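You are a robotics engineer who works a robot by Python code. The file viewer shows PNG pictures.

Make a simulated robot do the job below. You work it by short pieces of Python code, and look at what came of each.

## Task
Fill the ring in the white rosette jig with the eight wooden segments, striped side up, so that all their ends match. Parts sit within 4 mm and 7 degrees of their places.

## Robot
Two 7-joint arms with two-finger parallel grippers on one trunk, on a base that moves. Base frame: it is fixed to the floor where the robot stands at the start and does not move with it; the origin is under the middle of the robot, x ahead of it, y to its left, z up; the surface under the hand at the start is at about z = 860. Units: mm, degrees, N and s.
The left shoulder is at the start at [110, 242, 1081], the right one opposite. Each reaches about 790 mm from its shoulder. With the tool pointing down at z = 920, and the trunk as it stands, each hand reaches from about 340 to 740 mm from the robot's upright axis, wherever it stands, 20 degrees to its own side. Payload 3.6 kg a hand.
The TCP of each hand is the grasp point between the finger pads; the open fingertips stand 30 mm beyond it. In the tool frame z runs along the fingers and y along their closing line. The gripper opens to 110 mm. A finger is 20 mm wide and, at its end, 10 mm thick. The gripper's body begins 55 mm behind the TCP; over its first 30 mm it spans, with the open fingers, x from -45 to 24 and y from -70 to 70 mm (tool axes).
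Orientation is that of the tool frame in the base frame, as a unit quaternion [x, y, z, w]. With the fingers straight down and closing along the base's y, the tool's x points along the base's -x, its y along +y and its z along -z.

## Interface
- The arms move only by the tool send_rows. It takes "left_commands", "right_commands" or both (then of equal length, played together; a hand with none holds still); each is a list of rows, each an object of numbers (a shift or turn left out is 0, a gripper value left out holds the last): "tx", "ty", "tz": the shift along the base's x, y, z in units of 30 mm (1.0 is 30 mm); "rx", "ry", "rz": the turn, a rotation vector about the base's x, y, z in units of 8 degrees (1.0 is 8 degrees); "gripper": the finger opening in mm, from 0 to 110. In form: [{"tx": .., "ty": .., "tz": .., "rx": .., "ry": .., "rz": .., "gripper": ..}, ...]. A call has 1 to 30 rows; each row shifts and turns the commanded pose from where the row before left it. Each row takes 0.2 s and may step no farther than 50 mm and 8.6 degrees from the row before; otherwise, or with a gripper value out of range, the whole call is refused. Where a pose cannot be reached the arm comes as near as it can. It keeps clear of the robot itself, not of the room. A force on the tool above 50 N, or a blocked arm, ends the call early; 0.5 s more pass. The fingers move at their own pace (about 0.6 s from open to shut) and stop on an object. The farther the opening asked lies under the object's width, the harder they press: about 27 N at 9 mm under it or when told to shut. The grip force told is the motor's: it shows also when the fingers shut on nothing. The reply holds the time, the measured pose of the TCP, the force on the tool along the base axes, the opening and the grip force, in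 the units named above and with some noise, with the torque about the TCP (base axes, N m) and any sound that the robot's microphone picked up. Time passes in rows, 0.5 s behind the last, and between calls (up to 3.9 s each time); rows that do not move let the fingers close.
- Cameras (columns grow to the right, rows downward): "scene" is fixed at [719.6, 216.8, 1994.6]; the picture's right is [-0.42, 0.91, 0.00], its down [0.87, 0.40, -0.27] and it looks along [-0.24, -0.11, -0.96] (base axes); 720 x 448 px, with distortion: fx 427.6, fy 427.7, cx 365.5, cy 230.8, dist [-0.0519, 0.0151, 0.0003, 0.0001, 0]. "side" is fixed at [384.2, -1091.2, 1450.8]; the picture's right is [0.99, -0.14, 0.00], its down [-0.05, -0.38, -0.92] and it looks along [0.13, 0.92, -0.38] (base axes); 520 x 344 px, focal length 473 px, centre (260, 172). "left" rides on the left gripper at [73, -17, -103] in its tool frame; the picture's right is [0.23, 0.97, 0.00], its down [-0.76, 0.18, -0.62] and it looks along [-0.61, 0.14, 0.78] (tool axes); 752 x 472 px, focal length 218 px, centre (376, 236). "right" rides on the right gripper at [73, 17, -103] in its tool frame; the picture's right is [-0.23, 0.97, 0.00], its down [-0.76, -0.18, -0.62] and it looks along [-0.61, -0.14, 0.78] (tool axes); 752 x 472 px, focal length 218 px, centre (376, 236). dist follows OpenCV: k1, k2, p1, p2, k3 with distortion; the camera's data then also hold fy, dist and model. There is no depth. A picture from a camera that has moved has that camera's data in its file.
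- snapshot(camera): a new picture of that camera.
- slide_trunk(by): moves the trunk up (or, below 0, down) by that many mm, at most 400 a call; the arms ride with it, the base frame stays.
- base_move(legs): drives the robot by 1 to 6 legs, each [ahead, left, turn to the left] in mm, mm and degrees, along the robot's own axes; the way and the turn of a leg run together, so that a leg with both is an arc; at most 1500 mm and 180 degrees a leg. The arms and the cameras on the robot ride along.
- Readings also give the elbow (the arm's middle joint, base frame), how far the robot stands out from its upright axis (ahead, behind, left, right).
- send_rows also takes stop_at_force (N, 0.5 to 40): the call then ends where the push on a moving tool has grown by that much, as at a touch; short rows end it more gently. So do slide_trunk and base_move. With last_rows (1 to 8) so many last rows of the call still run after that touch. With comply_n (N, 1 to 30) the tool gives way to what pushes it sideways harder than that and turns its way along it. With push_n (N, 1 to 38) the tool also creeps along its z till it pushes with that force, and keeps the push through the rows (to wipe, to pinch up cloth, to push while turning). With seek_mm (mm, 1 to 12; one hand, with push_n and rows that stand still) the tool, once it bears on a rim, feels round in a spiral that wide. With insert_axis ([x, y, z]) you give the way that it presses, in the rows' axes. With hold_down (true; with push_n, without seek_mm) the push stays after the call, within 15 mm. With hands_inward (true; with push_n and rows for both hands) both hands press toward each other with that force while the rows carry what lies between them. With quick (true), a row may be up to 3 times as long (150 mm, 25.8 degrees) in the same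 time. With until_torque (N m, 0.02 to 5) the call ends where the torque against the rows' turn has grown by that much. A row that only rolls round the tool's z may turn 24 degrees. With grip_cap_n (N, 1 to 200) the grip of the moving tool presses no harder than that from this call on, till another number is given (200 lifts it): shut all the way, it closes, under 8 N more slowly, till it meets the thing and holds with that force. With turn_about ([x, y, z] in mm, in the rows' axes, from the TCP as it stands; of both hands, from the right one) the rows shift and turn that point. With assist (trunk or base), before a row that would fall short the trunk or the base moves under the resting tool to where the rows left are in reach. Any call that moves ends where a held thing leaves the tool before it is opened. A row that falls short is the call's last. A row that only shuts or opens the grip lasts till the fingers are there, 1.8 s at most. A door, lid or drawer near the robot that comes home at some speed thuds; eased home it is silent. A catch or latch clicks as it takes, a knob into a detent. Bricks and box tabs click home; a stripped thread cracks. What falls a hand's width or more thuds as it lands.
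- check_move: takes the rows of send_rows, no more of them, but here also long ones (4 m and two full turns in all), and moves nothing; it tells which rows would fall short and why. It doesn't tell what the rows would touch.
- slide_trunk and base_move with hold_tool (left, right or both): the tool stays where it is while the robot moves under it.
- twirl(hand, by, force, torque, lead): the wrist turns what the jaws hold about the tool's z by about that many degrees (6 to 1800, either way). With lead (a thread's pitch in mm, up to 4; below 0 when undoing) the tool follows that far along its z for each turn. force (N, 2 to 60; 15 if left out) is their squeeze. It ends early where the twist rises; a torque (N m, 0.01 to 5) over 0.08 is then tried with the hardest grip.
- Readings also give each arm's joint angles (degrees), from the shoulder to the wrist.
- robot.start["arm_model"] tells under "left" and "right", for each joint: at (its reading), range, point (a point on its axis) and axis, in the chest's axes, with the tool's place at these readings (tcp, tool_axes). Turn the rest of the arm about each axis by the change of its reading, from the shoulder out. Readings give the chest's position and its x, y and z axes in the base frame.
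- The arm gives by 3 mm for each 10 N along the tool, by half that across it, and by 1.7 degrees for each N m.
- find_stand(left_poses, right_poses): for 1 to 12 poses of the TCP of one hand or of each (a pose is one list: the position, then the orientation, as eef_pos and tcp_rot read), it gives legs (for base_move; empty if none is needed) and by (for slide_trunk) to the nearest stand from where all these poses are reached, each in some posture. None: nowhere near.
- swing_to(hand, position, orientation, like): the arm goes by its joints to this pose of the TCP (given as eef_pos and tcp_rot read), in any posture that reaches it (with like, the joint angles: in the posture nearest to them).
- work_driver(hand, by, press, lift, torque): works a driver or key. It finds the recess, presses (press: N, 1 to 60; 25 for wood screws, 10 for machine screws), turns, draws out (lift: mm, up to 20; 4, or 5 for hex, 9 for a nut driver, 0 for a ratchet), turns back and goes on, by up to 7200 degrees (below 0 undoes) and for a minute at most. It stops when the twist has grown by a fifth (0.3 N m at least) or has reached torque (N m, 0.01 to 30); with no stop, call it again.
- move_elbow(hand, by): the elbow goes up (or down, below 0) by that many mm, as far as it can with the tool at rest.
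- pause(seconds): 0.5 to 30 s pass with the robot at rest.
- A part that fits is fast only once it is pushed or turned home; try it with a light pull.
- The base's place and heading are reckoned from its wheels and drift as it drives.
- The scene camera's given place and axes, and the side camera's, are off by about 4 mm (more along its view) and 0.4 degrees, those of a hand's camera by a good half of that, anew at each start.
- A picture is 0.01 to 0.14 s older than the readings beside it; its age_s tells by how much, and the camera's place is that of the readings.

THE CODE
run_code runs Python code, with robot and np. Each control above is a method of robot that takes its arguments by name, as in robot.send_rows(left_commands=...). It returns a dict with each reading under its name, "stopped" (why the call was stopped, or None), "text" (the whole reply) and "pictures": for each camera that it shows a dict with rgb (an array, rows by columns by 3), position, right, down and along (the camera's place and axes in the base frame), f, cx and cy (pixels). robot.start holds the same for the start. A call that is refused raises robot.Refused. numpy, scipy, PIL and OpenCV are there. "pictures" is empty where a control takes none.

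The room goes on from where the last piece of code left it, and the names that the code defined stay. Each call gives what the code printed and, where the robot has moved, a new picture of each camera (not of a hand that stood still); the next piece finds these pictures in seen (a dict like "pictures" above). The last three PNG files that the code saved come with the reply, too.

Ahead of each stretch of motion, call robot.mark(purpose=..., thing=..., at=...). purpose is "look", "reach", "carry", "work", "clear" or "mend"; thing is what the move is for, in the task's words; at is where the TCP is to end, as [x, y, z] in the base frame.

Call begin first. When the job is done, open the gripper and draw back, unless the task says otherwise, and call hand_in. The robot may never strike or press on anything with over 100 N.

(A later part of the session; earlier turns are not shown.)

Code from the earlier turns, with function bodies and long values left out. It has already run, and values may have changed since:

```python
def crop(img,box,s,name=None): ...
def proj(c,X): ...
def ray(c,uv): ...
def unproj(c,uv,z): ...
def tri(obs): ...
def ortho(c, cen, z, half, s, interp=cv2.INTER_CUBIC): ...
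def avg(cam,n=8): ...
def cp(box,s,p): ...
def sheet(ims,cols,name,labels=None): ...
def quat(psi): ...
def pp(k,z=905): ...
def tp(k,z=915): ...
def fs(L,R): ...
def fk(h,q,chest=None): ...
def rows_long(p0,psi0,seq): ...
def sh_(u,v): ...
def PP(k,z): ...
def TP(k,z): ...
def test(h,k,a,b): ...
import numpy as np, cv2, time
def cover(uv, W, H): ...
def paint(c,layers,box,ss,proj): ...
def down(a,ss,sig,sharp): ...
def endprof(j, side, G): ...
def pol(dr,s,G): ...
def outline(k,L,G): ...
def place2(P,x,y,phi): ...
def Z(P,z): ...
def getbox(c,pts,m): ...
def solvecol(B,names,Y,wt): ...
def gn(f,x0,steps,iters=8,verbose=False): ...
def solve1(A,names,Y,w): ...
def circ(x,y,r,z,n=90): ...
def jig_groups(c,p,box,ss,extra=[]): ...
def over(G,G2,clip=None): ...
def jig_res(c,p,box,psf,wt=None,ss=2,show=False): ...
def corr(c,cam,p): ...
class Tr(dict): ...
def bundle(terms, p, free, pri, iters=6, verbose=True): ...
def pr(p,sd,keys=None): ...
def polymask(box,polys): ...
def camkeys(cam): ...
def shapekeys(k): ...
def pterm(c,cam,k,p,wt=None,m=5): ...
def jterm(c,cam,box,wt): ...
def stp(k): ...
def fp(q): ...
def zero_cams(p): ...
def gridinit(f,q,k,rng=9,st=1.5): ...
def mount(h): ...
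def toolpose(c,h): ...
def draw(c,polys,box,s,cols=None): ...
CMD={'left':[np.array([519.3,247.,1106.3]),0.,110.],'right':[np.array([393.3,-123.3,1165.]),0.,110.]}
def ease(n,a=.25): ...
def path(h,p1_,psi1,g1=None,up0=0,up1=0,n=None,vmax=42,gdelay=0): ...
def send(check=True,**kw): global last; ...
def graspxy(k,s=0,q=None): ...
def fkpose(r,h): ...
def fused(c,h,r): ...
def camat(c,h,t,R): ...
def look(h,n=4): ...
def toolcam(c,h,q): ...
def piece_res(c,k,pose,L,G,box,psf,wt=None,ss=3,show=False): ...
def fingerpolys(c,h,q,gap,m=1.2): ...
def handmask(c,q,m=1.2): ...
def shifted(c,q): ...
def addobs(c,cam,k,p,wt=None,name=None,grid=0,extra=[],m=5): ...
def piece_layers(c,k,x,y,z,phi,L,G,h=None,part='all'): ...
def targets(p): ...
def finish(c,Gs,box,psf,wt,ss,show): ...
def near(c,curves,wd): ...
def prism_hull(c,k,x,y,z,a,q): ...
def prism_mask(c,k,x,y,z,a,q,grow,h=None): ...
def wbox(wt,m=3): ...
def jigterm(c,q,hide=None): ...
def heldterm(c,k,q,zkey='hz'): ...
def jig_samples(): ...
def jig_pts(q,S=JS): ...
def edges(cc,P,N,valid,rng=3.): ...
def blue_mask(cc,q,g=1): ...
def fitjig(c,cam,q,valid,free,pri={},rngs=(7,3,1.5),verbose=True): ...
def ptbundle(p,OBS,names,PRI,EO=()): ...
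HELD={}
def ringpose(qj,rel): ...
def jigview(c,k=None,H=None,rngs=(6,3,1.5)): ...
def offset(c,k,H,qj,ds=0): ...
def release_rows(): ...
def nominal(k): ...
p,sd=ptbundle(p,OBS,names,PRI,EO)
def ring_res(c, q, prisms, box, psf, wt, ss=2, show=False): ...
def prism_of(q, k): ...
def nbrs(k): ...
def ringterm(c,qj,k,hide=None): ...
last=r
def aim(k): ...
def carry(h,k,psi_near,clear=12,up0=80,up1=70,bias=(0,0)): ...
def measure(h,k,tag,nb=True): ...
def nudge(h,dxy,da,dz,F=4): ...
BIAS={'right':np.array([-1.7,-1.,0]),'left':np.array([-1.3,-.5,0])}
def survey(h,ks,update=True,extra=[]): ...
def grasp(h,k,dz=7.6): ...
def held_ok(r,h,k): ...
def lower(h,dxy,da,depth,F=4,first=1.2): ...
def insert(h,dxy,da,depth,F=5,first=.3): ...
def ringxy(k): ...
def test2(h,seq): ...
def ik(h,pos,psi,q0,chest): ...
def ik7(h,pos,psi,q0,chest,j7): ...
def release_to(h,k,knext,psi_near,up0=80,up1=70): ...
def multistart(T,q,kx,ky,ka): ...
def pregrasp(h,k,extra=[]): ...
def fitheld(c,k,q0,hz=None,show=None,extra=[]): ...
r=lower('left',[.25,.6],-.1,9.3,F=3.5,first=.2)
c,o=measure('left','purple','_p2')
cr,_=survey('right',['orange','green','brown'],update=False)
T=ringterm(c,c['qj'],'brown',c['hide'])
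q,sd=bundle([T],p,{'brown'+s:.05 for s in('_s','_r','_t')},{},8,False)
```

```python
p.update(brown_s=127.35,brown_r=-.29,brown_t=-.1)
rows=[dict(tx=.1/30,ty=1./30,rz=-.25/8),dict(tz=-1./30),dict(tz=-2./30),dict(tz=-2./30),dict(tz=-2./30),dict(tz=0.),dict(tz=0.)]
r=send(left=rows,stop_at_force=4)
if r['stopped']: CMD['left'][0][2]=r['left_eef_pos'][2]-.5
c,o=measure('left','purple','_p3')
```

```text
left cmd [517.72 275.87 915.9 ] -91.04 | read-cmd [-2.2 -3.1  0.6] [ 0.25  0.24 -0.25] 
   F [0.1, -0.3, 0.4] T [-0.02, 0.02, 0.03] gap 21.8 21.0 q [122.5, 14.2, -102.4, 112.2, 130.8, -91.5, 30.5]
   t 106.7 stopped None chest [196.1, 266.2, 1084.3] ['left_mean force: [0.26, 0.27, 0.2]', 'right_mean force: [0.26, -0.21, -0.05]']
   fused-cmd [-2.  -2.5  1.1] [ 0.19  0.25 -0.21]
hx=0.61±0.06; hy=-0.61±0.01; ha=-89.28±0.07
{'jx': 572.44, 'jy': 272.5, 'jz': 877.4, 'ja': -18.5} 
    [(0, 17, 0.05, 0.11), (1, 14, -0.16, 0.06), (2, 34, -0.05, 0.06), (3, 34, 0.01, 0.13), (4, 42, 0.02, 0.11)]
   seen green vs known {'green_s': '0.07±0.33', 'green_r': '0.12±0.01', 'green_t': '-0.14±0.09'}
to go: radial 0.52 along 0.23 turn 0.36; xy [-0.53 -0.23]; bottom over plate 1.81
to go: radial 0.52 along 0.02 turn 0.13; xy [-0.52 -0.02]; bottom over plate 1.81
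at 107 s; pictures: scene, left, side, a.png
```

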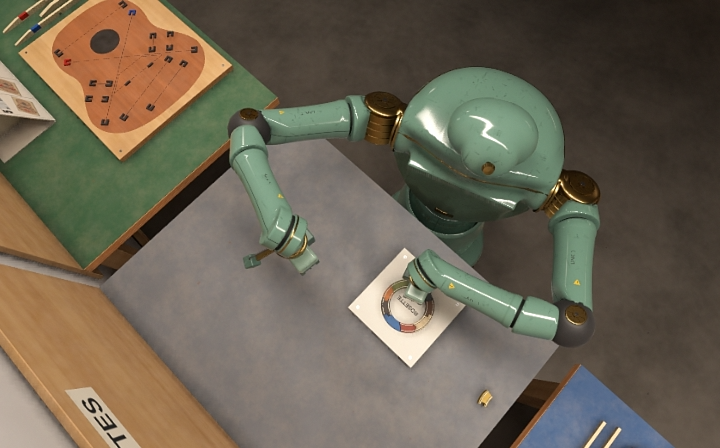

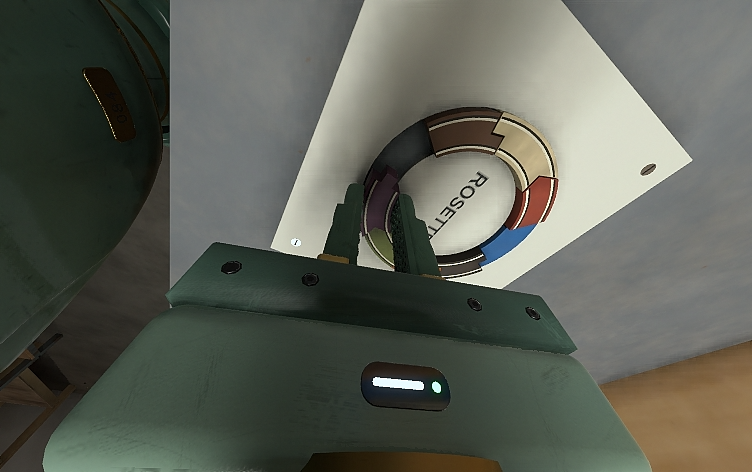

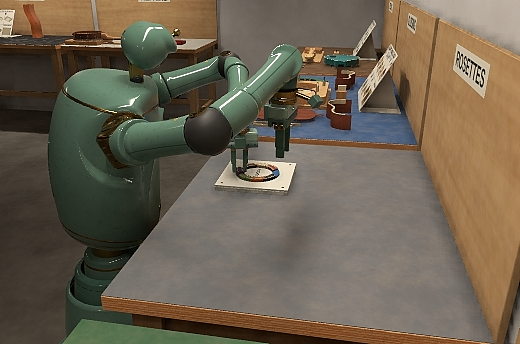

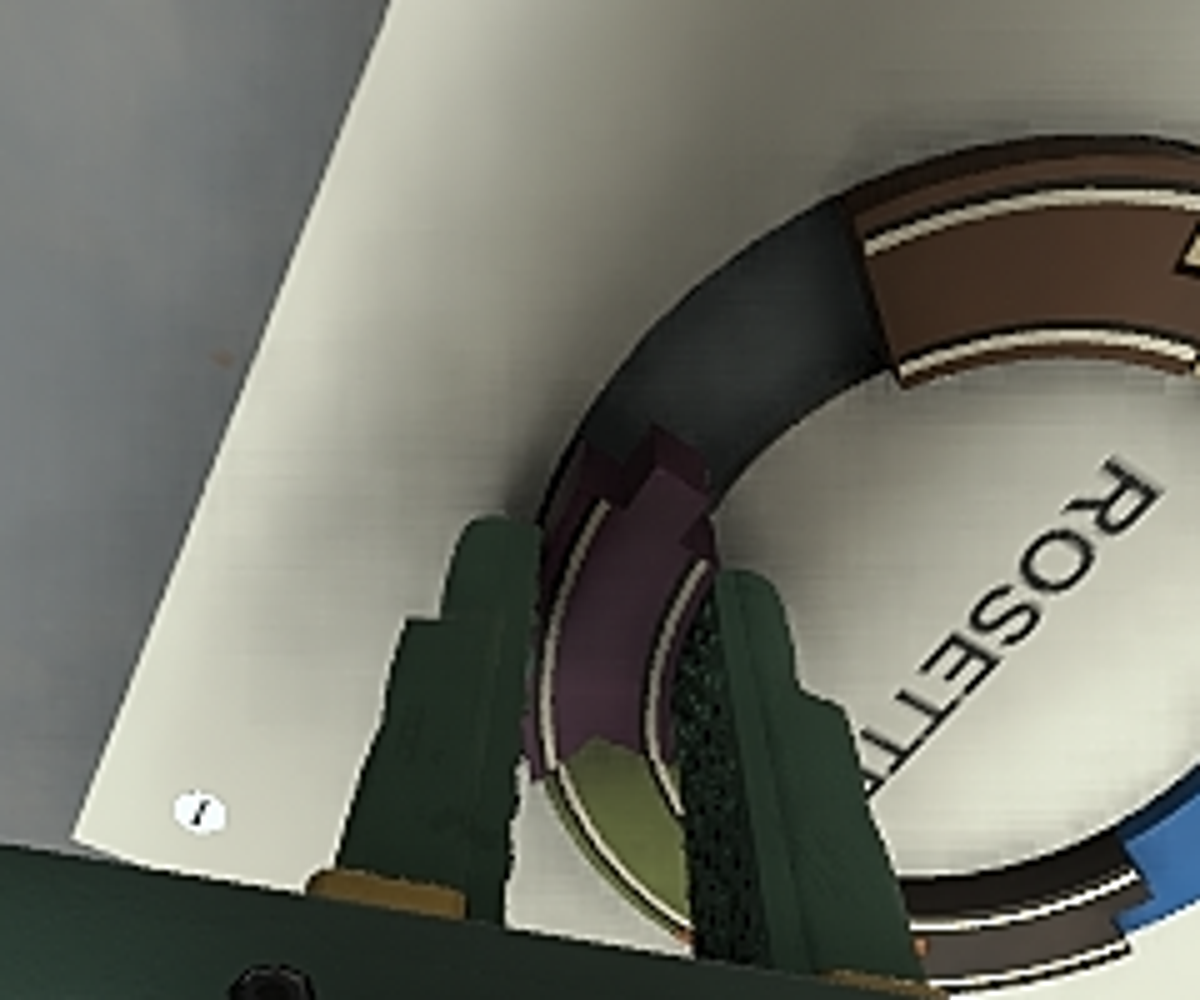

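```python
HELD['purple'].update(hx=.55,ha=-89.35)
r=insert('left',[-.2,-.15],.15,1.81+5.35,F=5,first=.4)
c,o=measure('left','purple','_in')
```

```text
left cmd [517.52 275.72 908.74] -90.89 | read-cmd [-2.6 -1.3  1.8] [ 0.24  0.08 -0.4 ] 
   F [0.9, -0.1, 1.8] T [-0.01, -0.07, -0.03] gap 21.8 21.0 q [121.7, 14.1, -102.9, 112.7, 129.3, -90.8, 30.8]
   t 108.3 stopped None chest [196.1, 266.1, 1084.4] ['left_mean force: [0.67, -0.34, 1.26]', 'right_mean force: [-0.16, 0.31, -0.19]']
   fused-cmd [-2.8 -1.6  1.3] [ 0.21  0.12 -0.42]
hx=0.55±0.07; hy=-0.61±0.01; ha=-89.35±0.08
{'jx': 572.33, 'jy': 272.98, 'jz': 878.0, 'ja': -18.53} 
    [(0, 16, 0.06, 0.11), (1, 15, -0.12, 0.07), (2, 33, -0.05, 0.08), (3, 34, 0.0, 0.12), (4, 40, 0.02, 0.12)]
   seen green vs known {'green_s': '-0.22±0.31', 'green_r': '0.09±0.01', 'green_t': '-0.06±0.07'}
to go: radial -0.32 along 0.32 turn 0.24; xy [ 0.32 -0.32]; bottom over plate -5.70
to go: radial -0.32 along 0.32 turn 0.24; xy [ 0.32 -0.32]; bottom over plate -5.70
at 108 s; pictures: scene, left, side, a.png
```

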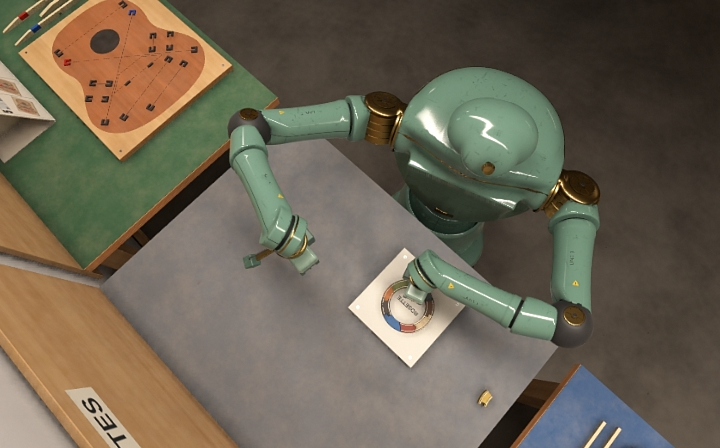

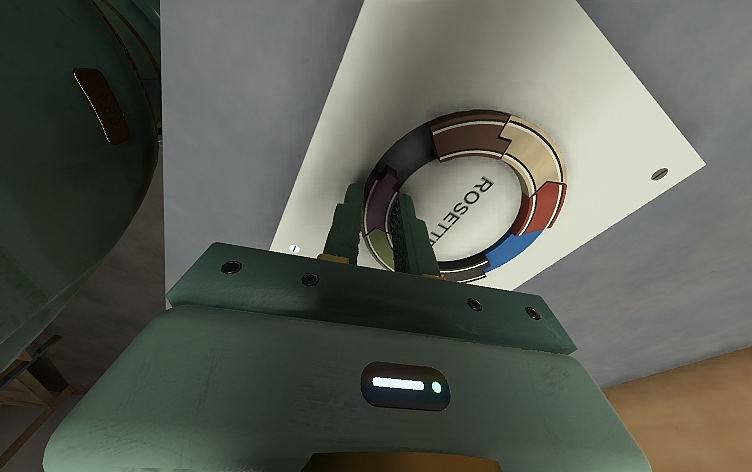

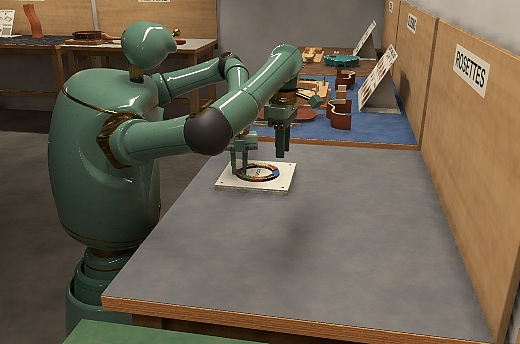

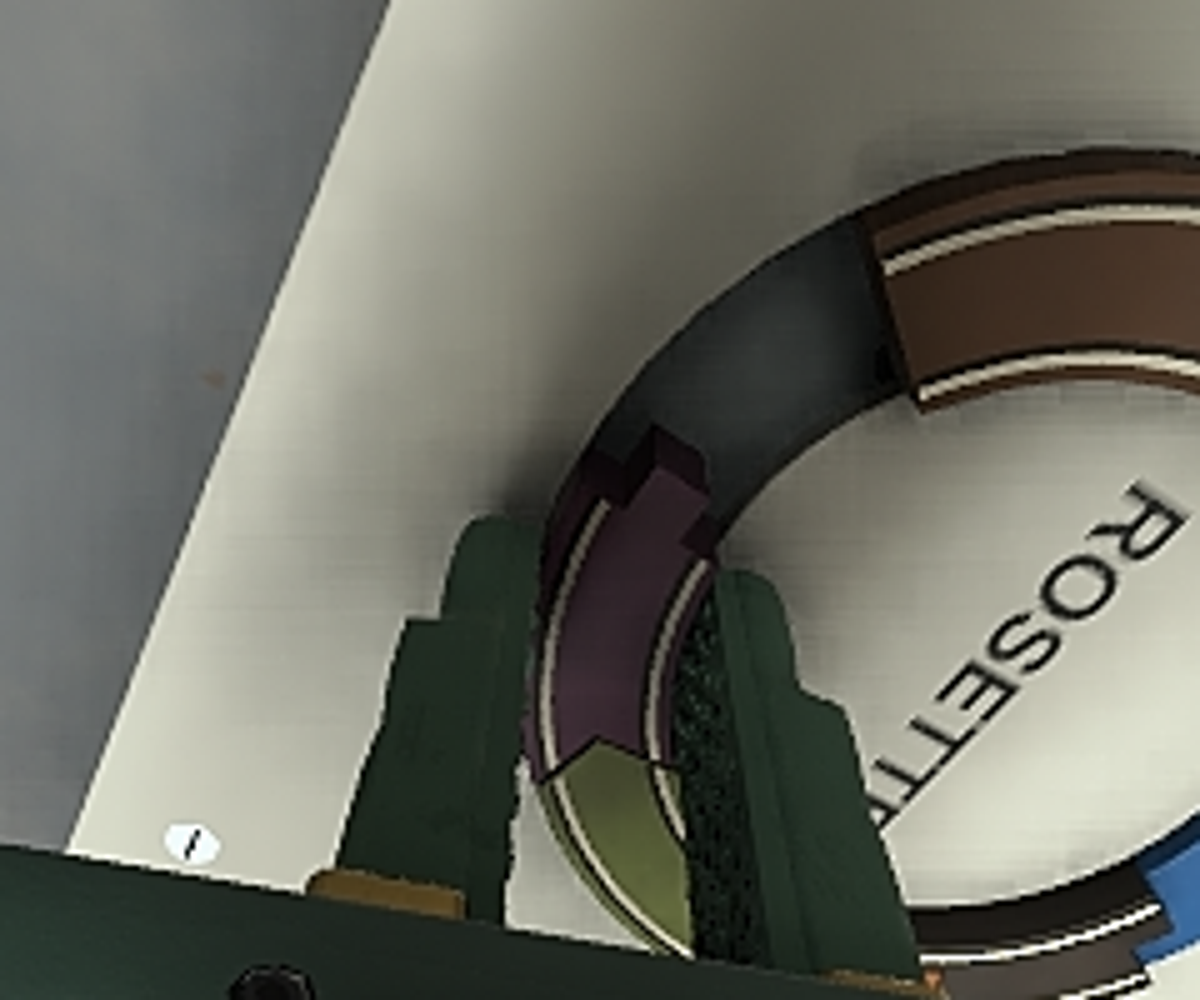

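```python
p.update(purple_s=200.25,purple_r=.3,purple_t=.08)
BIAS['left']=np.array([-2.4,-1.6,.4])
r=release_to('left','purple','yellow',-14)
if r:
    c,q=pregrasp('left','yellow',['a_tab','wt'])
    _=survey('right',['green','purple','brown'],update=False)
```

```text
left cmd [517.52 275.72 931.24] -90.89 | read-cmd [-3.2 -2.1  1.6] [ 0.24  0.08 -0.4 ] 
   F [-0.1, 0.4, 0.1] T [-0.03, 0.03, -0.01] gap 39.4 0.0 q [124.4, 14.6, -101.6, 112.3, 133.3, -92.4, 30.3]
   t 109.6 stopped None chest [195.8, 266.2, 1084.4] []
15 rows
left cmd [705.03 543.06 921.6 ] -13.66 | read-cmd [ 0.1 -3.3 -0.7] [ 0.17  0.44 -0.12] 
   F [-0.6, -0.7, 0.1] T [0.02, 0.01, 0.01] gap 39.4 0.2 q [125.8, 39.6, -118.4, 81.5, 137.0, -94.4, 50.6]
   t 112.8 stopped None chest [196.1, 266.3, 1084.4] []
   fused-cmd [-0.4 -1.7 -1. ] [ 0.11  0.37 -0.14]
it 1 rms [3.7]
yellow_x=700.15±0.05; yellow_y=540.99±0.02; yellow_a=-105.62±0.07; L_yellow=31.36±0.09; w=10.66±0.02; a_tab=3.47±0.10; wt=4.49±0.10
   shift [-0.93, -0.35, -0.51]
   fused-cmd [-2.2 -0.5  0.5] [-0.03 -0.15  0.2 ]
{'jx': 573.53, 'jy': 272.74, 'jz': 877.4, 'ja': -18.51} 
    [(0, 5, -0.06, 0.09), (1, 9, 0.02, 0.03), (2, 53, 0.01, 0.05), (3, 43, -0.01, 0.03), (5, 15, -0.01, 0.04)]
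    green {'green_s': '245.30 (-0.50)', 'green_r': '-0.31 (-0.16)', 'green_t': '-1.65 (-1.40)'}
    purple {'purple_s': '200.64 (+0.39)', 'purple_r': '0.07 (-0.23)', 'purple_t': '-1.24 (-1.32)'}
    brown {'brown_s': '126.93 (-0.42)', 'brown_r': '-0.45 (-0.16)', 'brown_t': '0.47 (+0.57)'}
at 113 s; pictures: scene, left, side, a.png, c.png
```

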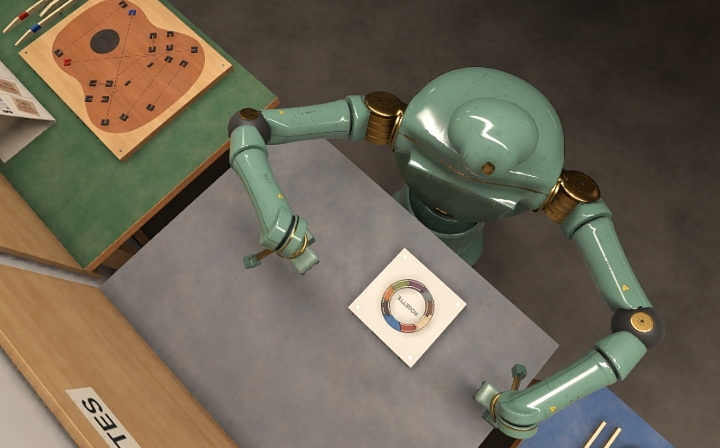

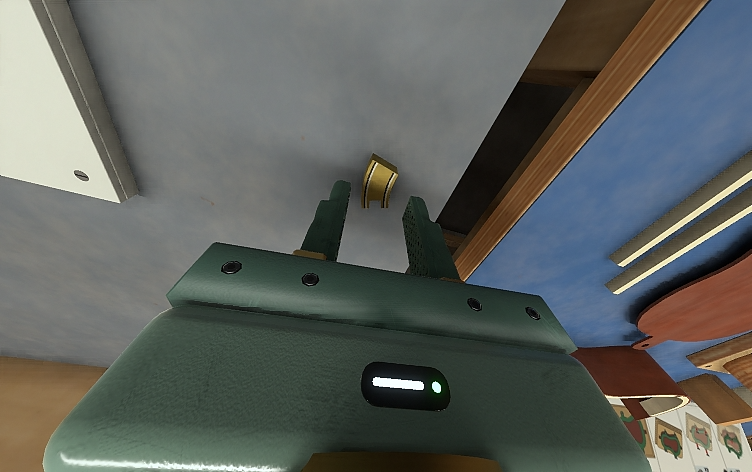

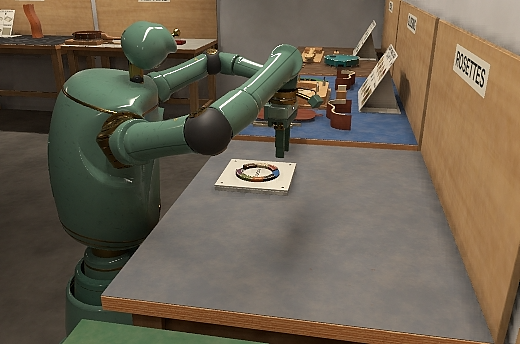

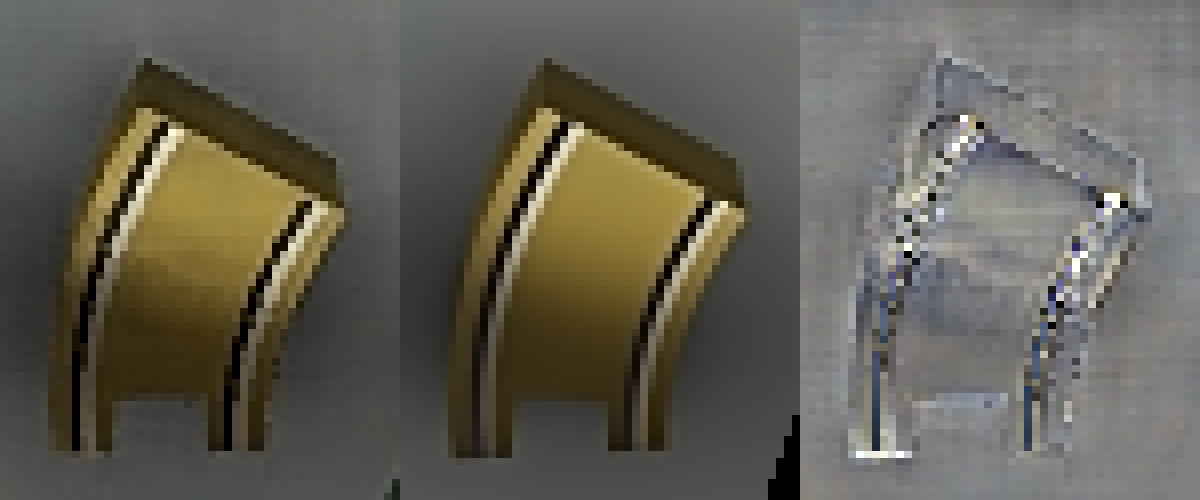

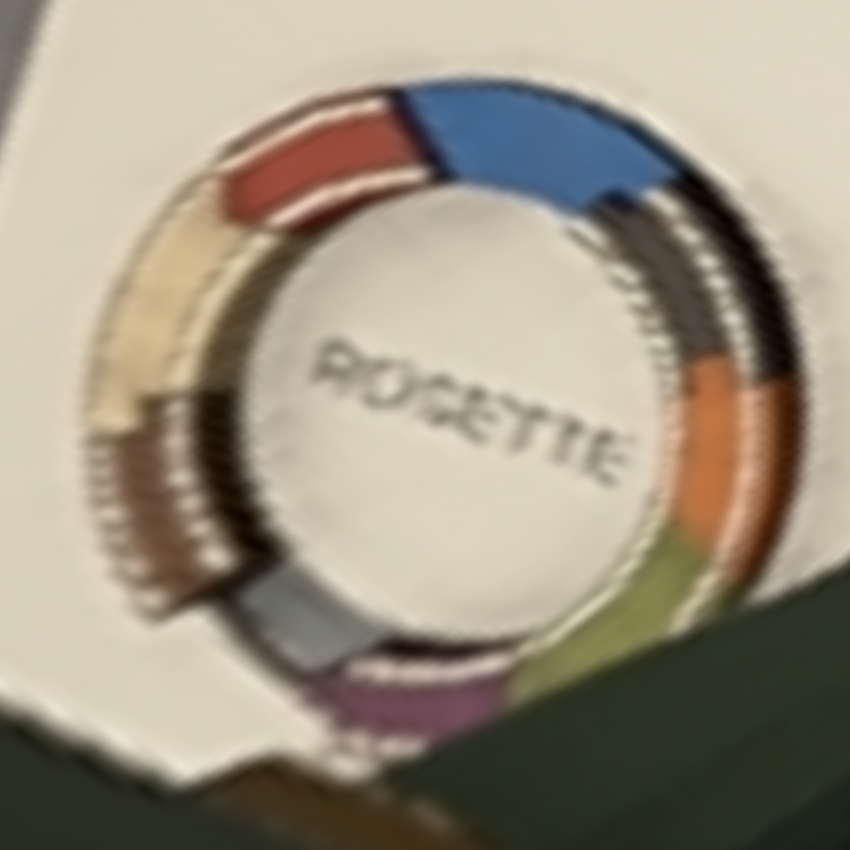

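```python
r=grasp('left','yellow',dz=7.1)
if held_ok(r,'left','yellow'):
    r=carry('left','yellow',-127,clear=13.,bias=(-2.1,-1.7),up0=75,up1=60)
    if r: c,o=measure('left','yellow','_pp')
```

```text
left cmd [702.09 542.65 898.3 ] -14.17 | read-cmd [-2.8 -1.3 -0.3] [-0.34  0.04 -0.19] 
   F [-0.3, 0.6, -0.5] T [-0.01, 0.01, -0.01] gap 21.9 21.8 q [123.4, 40.7, -118.1, 83.2, 133.8, -91.3, 49.8]
   t 114.7 stopped None chest [196.1, 266.3, 1084.3] ['left_mean force: [-0.09, 0.1, -0.16]', 'right_mean force: [-0.53, 0.02, 0.07]']
   fused-cmd [-1.9 -1.2 -0. ] [-0.39  0.09 -0.21]
hz -23.334552662592955
hx=0.64±0.03; hy=-0.69±0.02; ha=-88.57±0.08
it 1 rms [4.7]
hx=1.11±0.11; hy=-0.58±0.03; ha=-88.65±0.08; hz=-24.38±0.22
yellow aim s 163.22 gap 1.28
20 rows
left cmd [529.55 309.74 928.55] -128.76 | read-cmd [-2.5 -2.4  1. ] [-0.16 -0.2  -0.42] 
   F [-0.4, 0.5, 0.5] T [0.01, -0.01, -0.04] gap 21.8 22.2 q [117.1, 22.0, -95.2, 115.0, 131.8, -102.1, -5.2]
   t 118.8 stopped None chest [196.2, 266.1, 1084.2] ['left_mean force: [0.46, -0.07, -0.3]', 'right_mean force: [0.4, 0.27, 0.22]']
   fused-cmd [-2.2 -1.3  1.1] [-0.1  -0.17 -0.38]
hx=0.51±0.04; hy=-0.69±0.01; ha=-88.91±0.08
{'jx': 572.81, 'jy': 272.73, 'jz': 877.34, 'ja': -18.48} 
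    [(2, 51, 0.0, 0.04), (3, 31, -0.0, 0.14), (4, 26, 0.0, 0.06), (5, 9, -0.06, 0.14)]
   seen brown vs known {'brown_s': '0.03±0.03', 'brown_r': '0.07±0.01', 'brown_t': '-0.01±0.04'}
   seen purple vs known {'purple_s': '-0.88±0.26', 'purple_r': '0.03±0.03', 'purple_t': '0.28±0.14'}
to go: radial -0.37 along 0.14 turn 0.50; xy [ 0.21 -0.34]; bottom over plate 14.09
to go: radial -0.39 along 0.41 turn 0.82; xy [ 0.06 -0.56]; bottom over plate 14.09
at 119 s; pictures: scene, left, side, b.png, a.png
```

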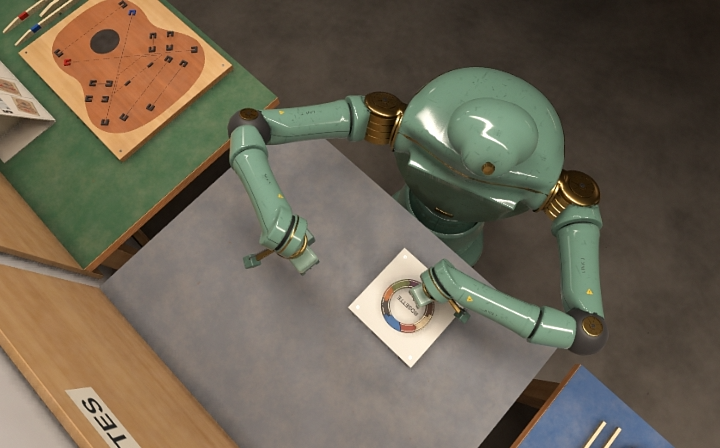

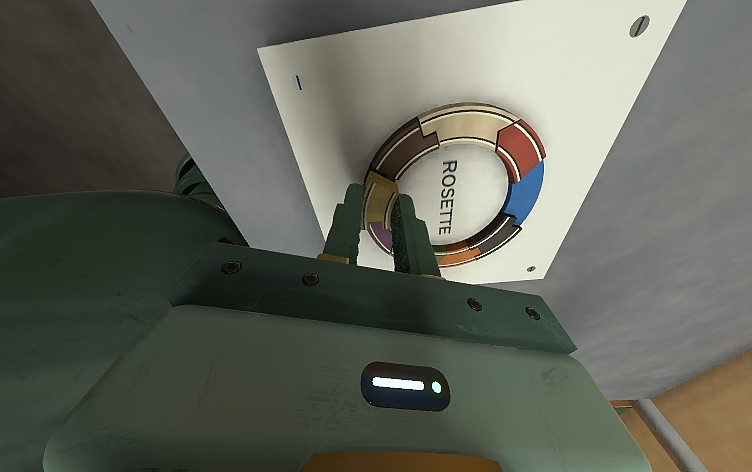

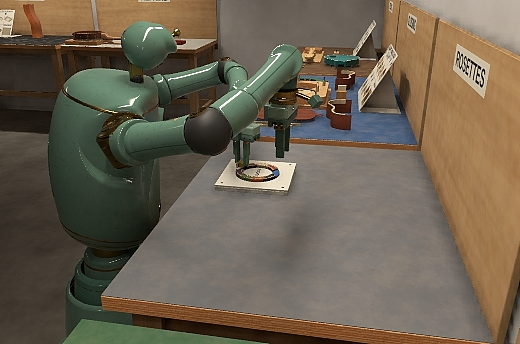

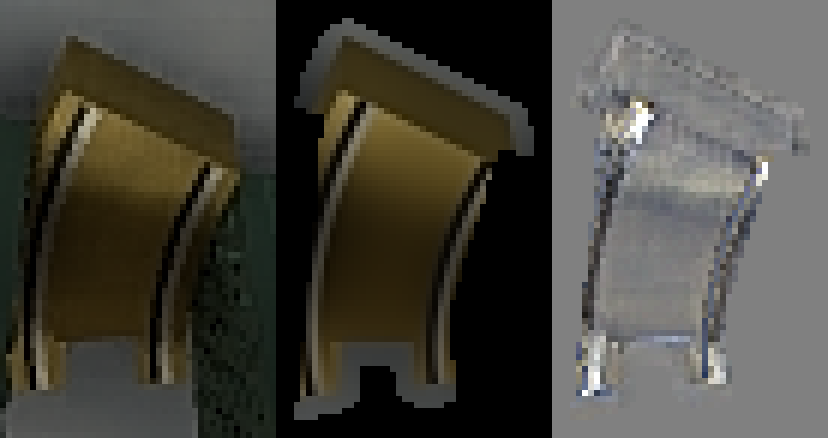

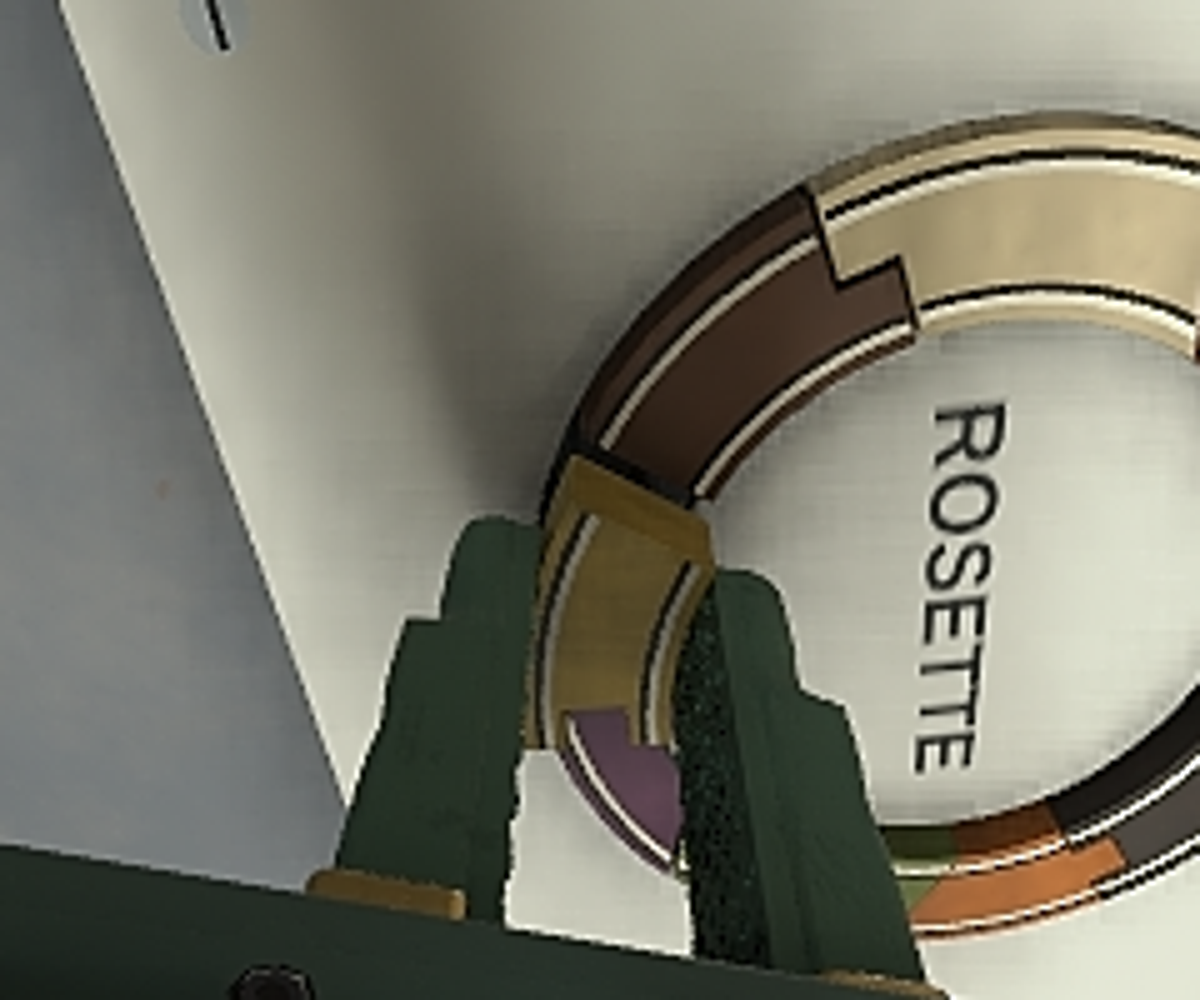

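```python
HELD['yellow'].update(hx=.65,hy=-.68,ha=-88.75)
r=lower('left',[.08,-.05],.55,12.3,F=3.5,first=2.)
c,o=measure('left','yellow','_p2')
```

```text
left cmd [529.63 309.69 916.25] -128.21 | read-cmd [-1.9 -2.7  8.9] [-0.05 -0.15 -0.35] 
   F [0.3, -0.1, 0.3] T [0.01, -0.03, 0.04] gap 21.8 21.9 q [116.6, 21.7, -95.5, 114.9, 131.0, -101.7, -4.8]
   t 120.2 stopped stopped in row 4 (left hand): the force on the tool changed by as much as was asked; the commanded pose now lies on the row's line, as far along as the tool got chest [196.1, 266.2, 1084.2] []
   fused-cmd [-2.1 -2.6  0.3] [-0.07 -0.13 -0.4 ]
hx=0.55±0.04; hy=-0.68±0.02; ha=-88.95±0.08
{'jx': 572.76, 'jy': 272.4, 'jz': 877.21, 'ja': -18.48} 
    [(2, 51, -0.0, 0.04), (3, 29, -0.0, 0.12), (4, 27, -0.0, 0.06), (5, 4, -0.04, 0.09)]
   seen brown vs known {'brown_s': '0.03±0.05', 'brown_r': '0.05±0.01', 'brown_t': '0.02±0.04'}
   seen purple vs known {'purple_s': '-0.01±0.13', 'purple_r': '-0.19±0.03', 'purple_t': '-0.77±0.13'}
to go: radial 0.44 along -0.35 turn 0.12; xy [-0.14  0.54]; bottom over plate 9.49
to go: radial 0.44 along -0.25 turn 0.32; xy [-0.2   0.46]; bottom over plate 9.49
at 120 s; pictures: scene, left, side, a.png
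```

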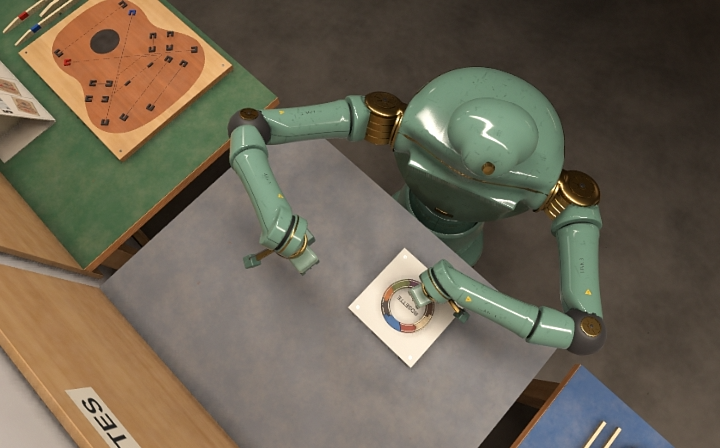

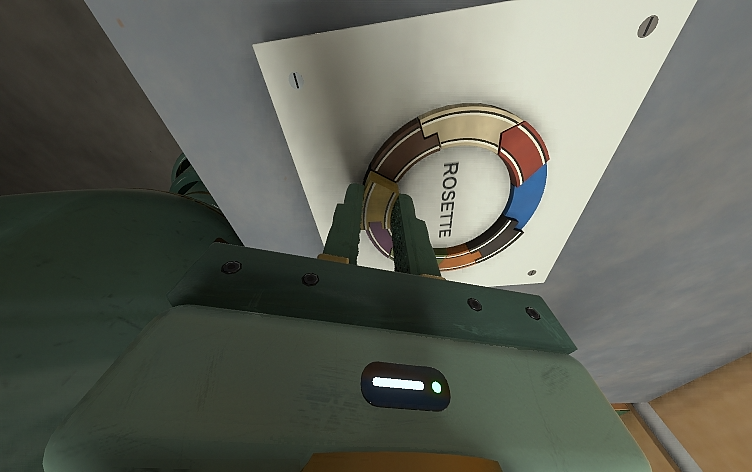

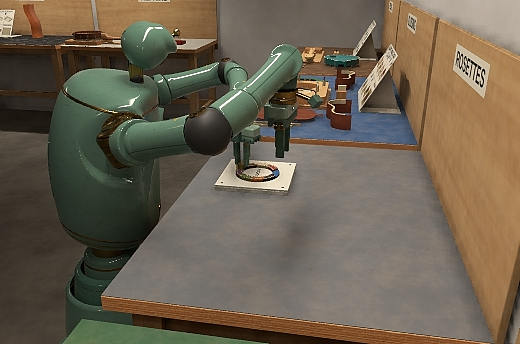

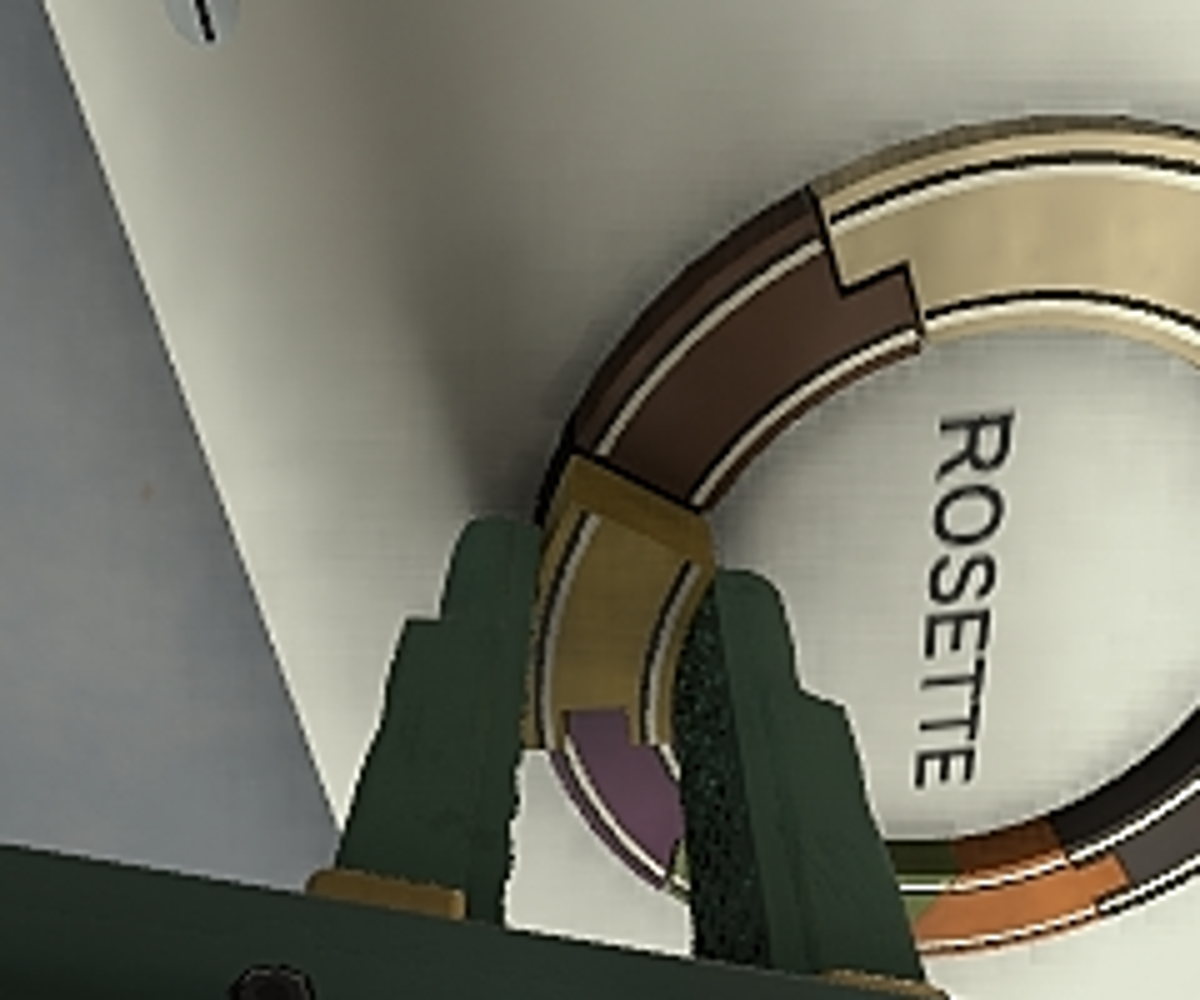

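```python
rows=[dict(tx=-.45/30,ty=.35/30,rz=.2/8),dict(tz=-.7/30),dict(tz=-1.3/30),dict(tz=-2./30),dict(tz=-2./30),dict(tz=-1.8/30),dict(tz=0.),dict(tz=0.)]
r=send(left=rows,stop_at_force=4)
if r['stopped']: CMD['left'][0][2]=r['left_eef_pos'][2]-.5
c,o=measure('left','yellow','_p3')
```

```text
left cmd [529.18 310.04 916.8 ] -128.01 | read-cmd [-3.4 -2.8 -0.7] [ 0.05 -0.1  -0.04] 
   F [0.2, -0.7, 0.1] T [0.0, 0.02, -0.02] gap 21.8 21.6 q [115.6, 21.8, -96.1, 115.4, 129.4, -101.0, -4.2]
   t 122.0 stopped None chest [196.1, 266.1, 1084.2] ['left_mean force: [-0.05, 0.17, -0.54]', 'right_mean force: [-0.04, -0.24, 0.26]']
   fused-cmd [-2.9 -2.  -0.5] [-0.04 -0.11 -0.1 ]
hx=0.71±0.05; hy=-0.67±0.02; ha=-88.76±0.09
{'jx': 572.58, 'jy': 272.62, 'jz': 877.67, 'ja': -18.49} 
    [(2, 51, -0.0, 0.03), (3, 28, -0.01, 0.14), (4, 27, -0.0, 0.05)]
   seen brown vs known {'brown_s': '0.04±0.04', 'brown_r': '0.05±0.01', 'brown_t': '-0.01±0.04'}
   seen purple vs known {'purple_s': '-0.32±0.25', 'purple_r': '0.02±0.02', 'purple_t': '0.34±0.09'}
to go: radial -0.93 along -0.50 turn -0.39; xy [ 1.04 -0.17]; bottom over plate 0.34
to go: radial -0.92 along -0.56 turn -0.37; xy [ 1.07 -0.11]; bottom over plate 0.34
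at 122 s; pictures: scene, left, side, a.png
```

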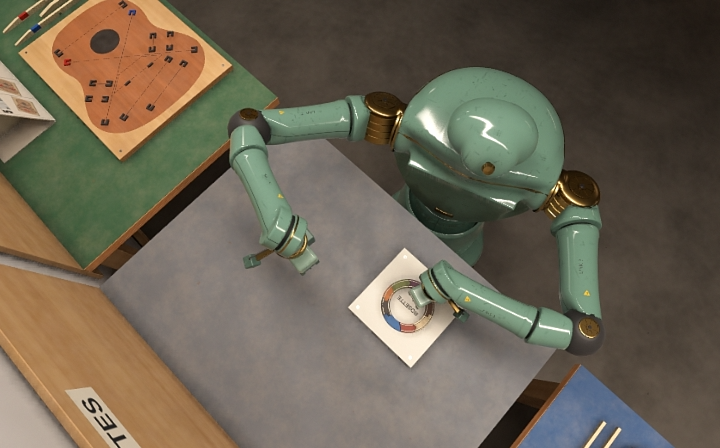

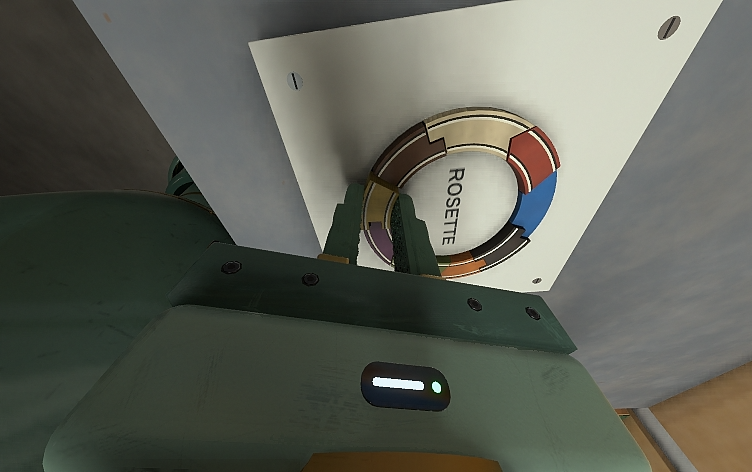

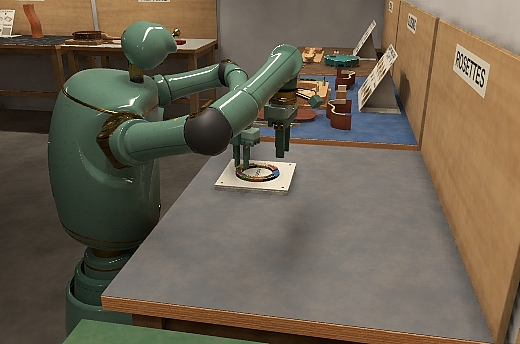

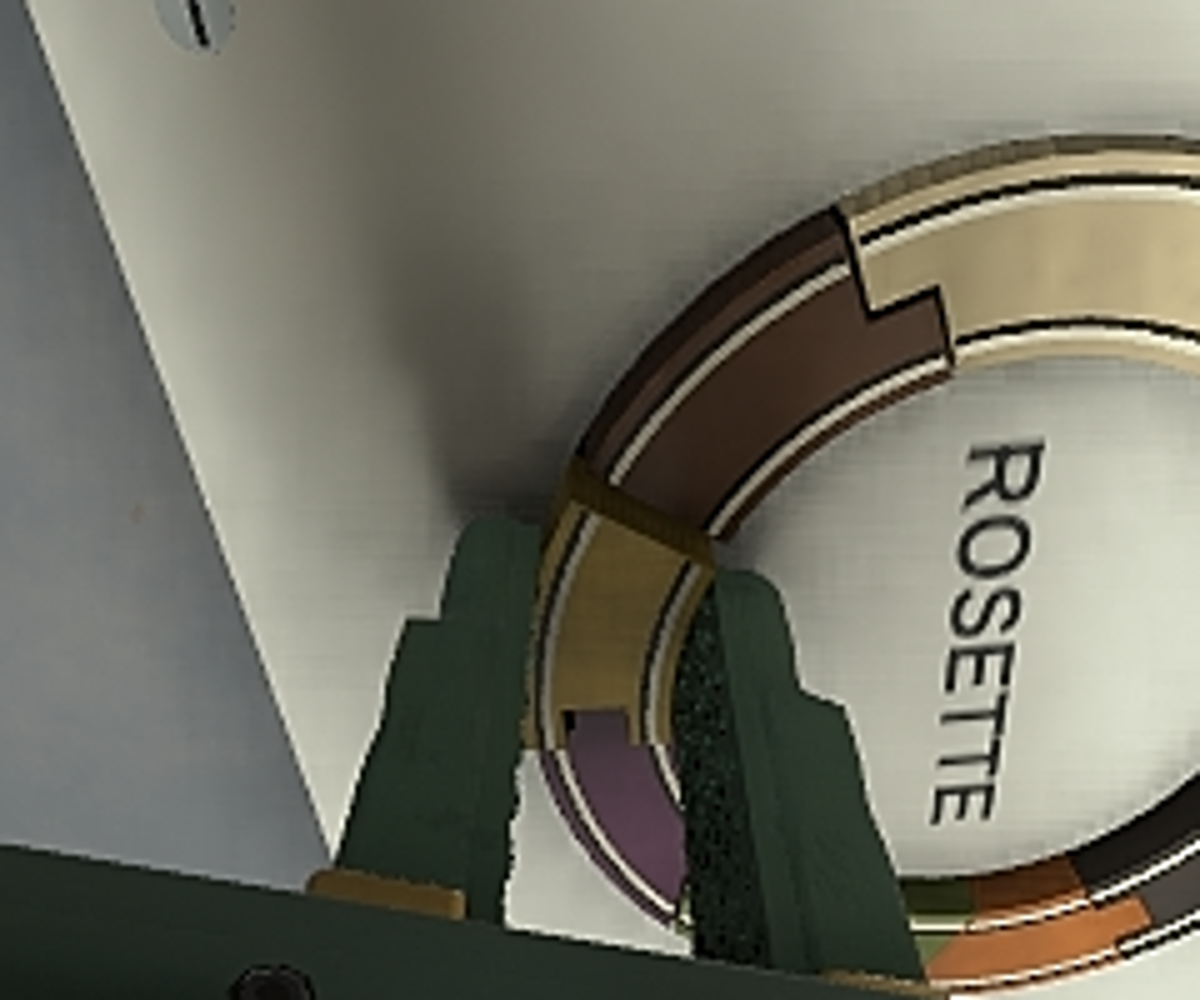

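```python
r=insert('left',[.6,-.15],-.25,6.7,F=5,first=0.)
c,o=measure('left','yellow','_in')
```

```text
left cmd [529.78 309.89 910.1 ] -128.26 | read-cmd [-2.  -2.1  1.6] [-0.05  0.1  -0.45] 
   F [-0.9, 0.1, 1.6] T [-0.03, 0.06, -0.05] gap 21.8 22.4 q [114.7, 21.9, -96.3, 115.2, 128.5, -100.8, -4.9]
   t 123.6 stopped None chest [196.0, 266.1, 1084.2] ['left_mean force: [-0.21, 0.15, 1.27]', 'right_mean force: [-0.23, -0.06, -0.04]']
   fused-cmd [-2.  -1.1  0.9] [-0.07  0.08 -0.37]
hx=0.80±0.05; hy=-0.66±0.02; ha=-88.73±0.10
{'jx': 573.03, 'jy': 273.11, 'jz': 877.81, 'ja': -18.51} 
    [(2, 51, 0.0, 0.02), (3, 27, 0.0, 0.22), (4, 27, -0.01, 0.05)]
   seen brown vs known {'brown_s': '-0.02±0.04', 'brown_r': '-0.03±0.01', 'brown_t': '0.07±0.05'}
   seen purple vs known {'purple_s': '0.86±0.37', 'purple_r': '-0.09±0.01', 'purple_t': '-0.22±0.08'}
to go: radial -0.33 along 0.32 turn 0.12; xy [ 0.07 -0.45]; bottom over plate -5.07
to go: radial -0.32 along 0.17 turn 0.10; xy [ 0.15 -0.33]; bottom over plate -5.07
at 124 s; pictures: scene, left, side, a.png
```

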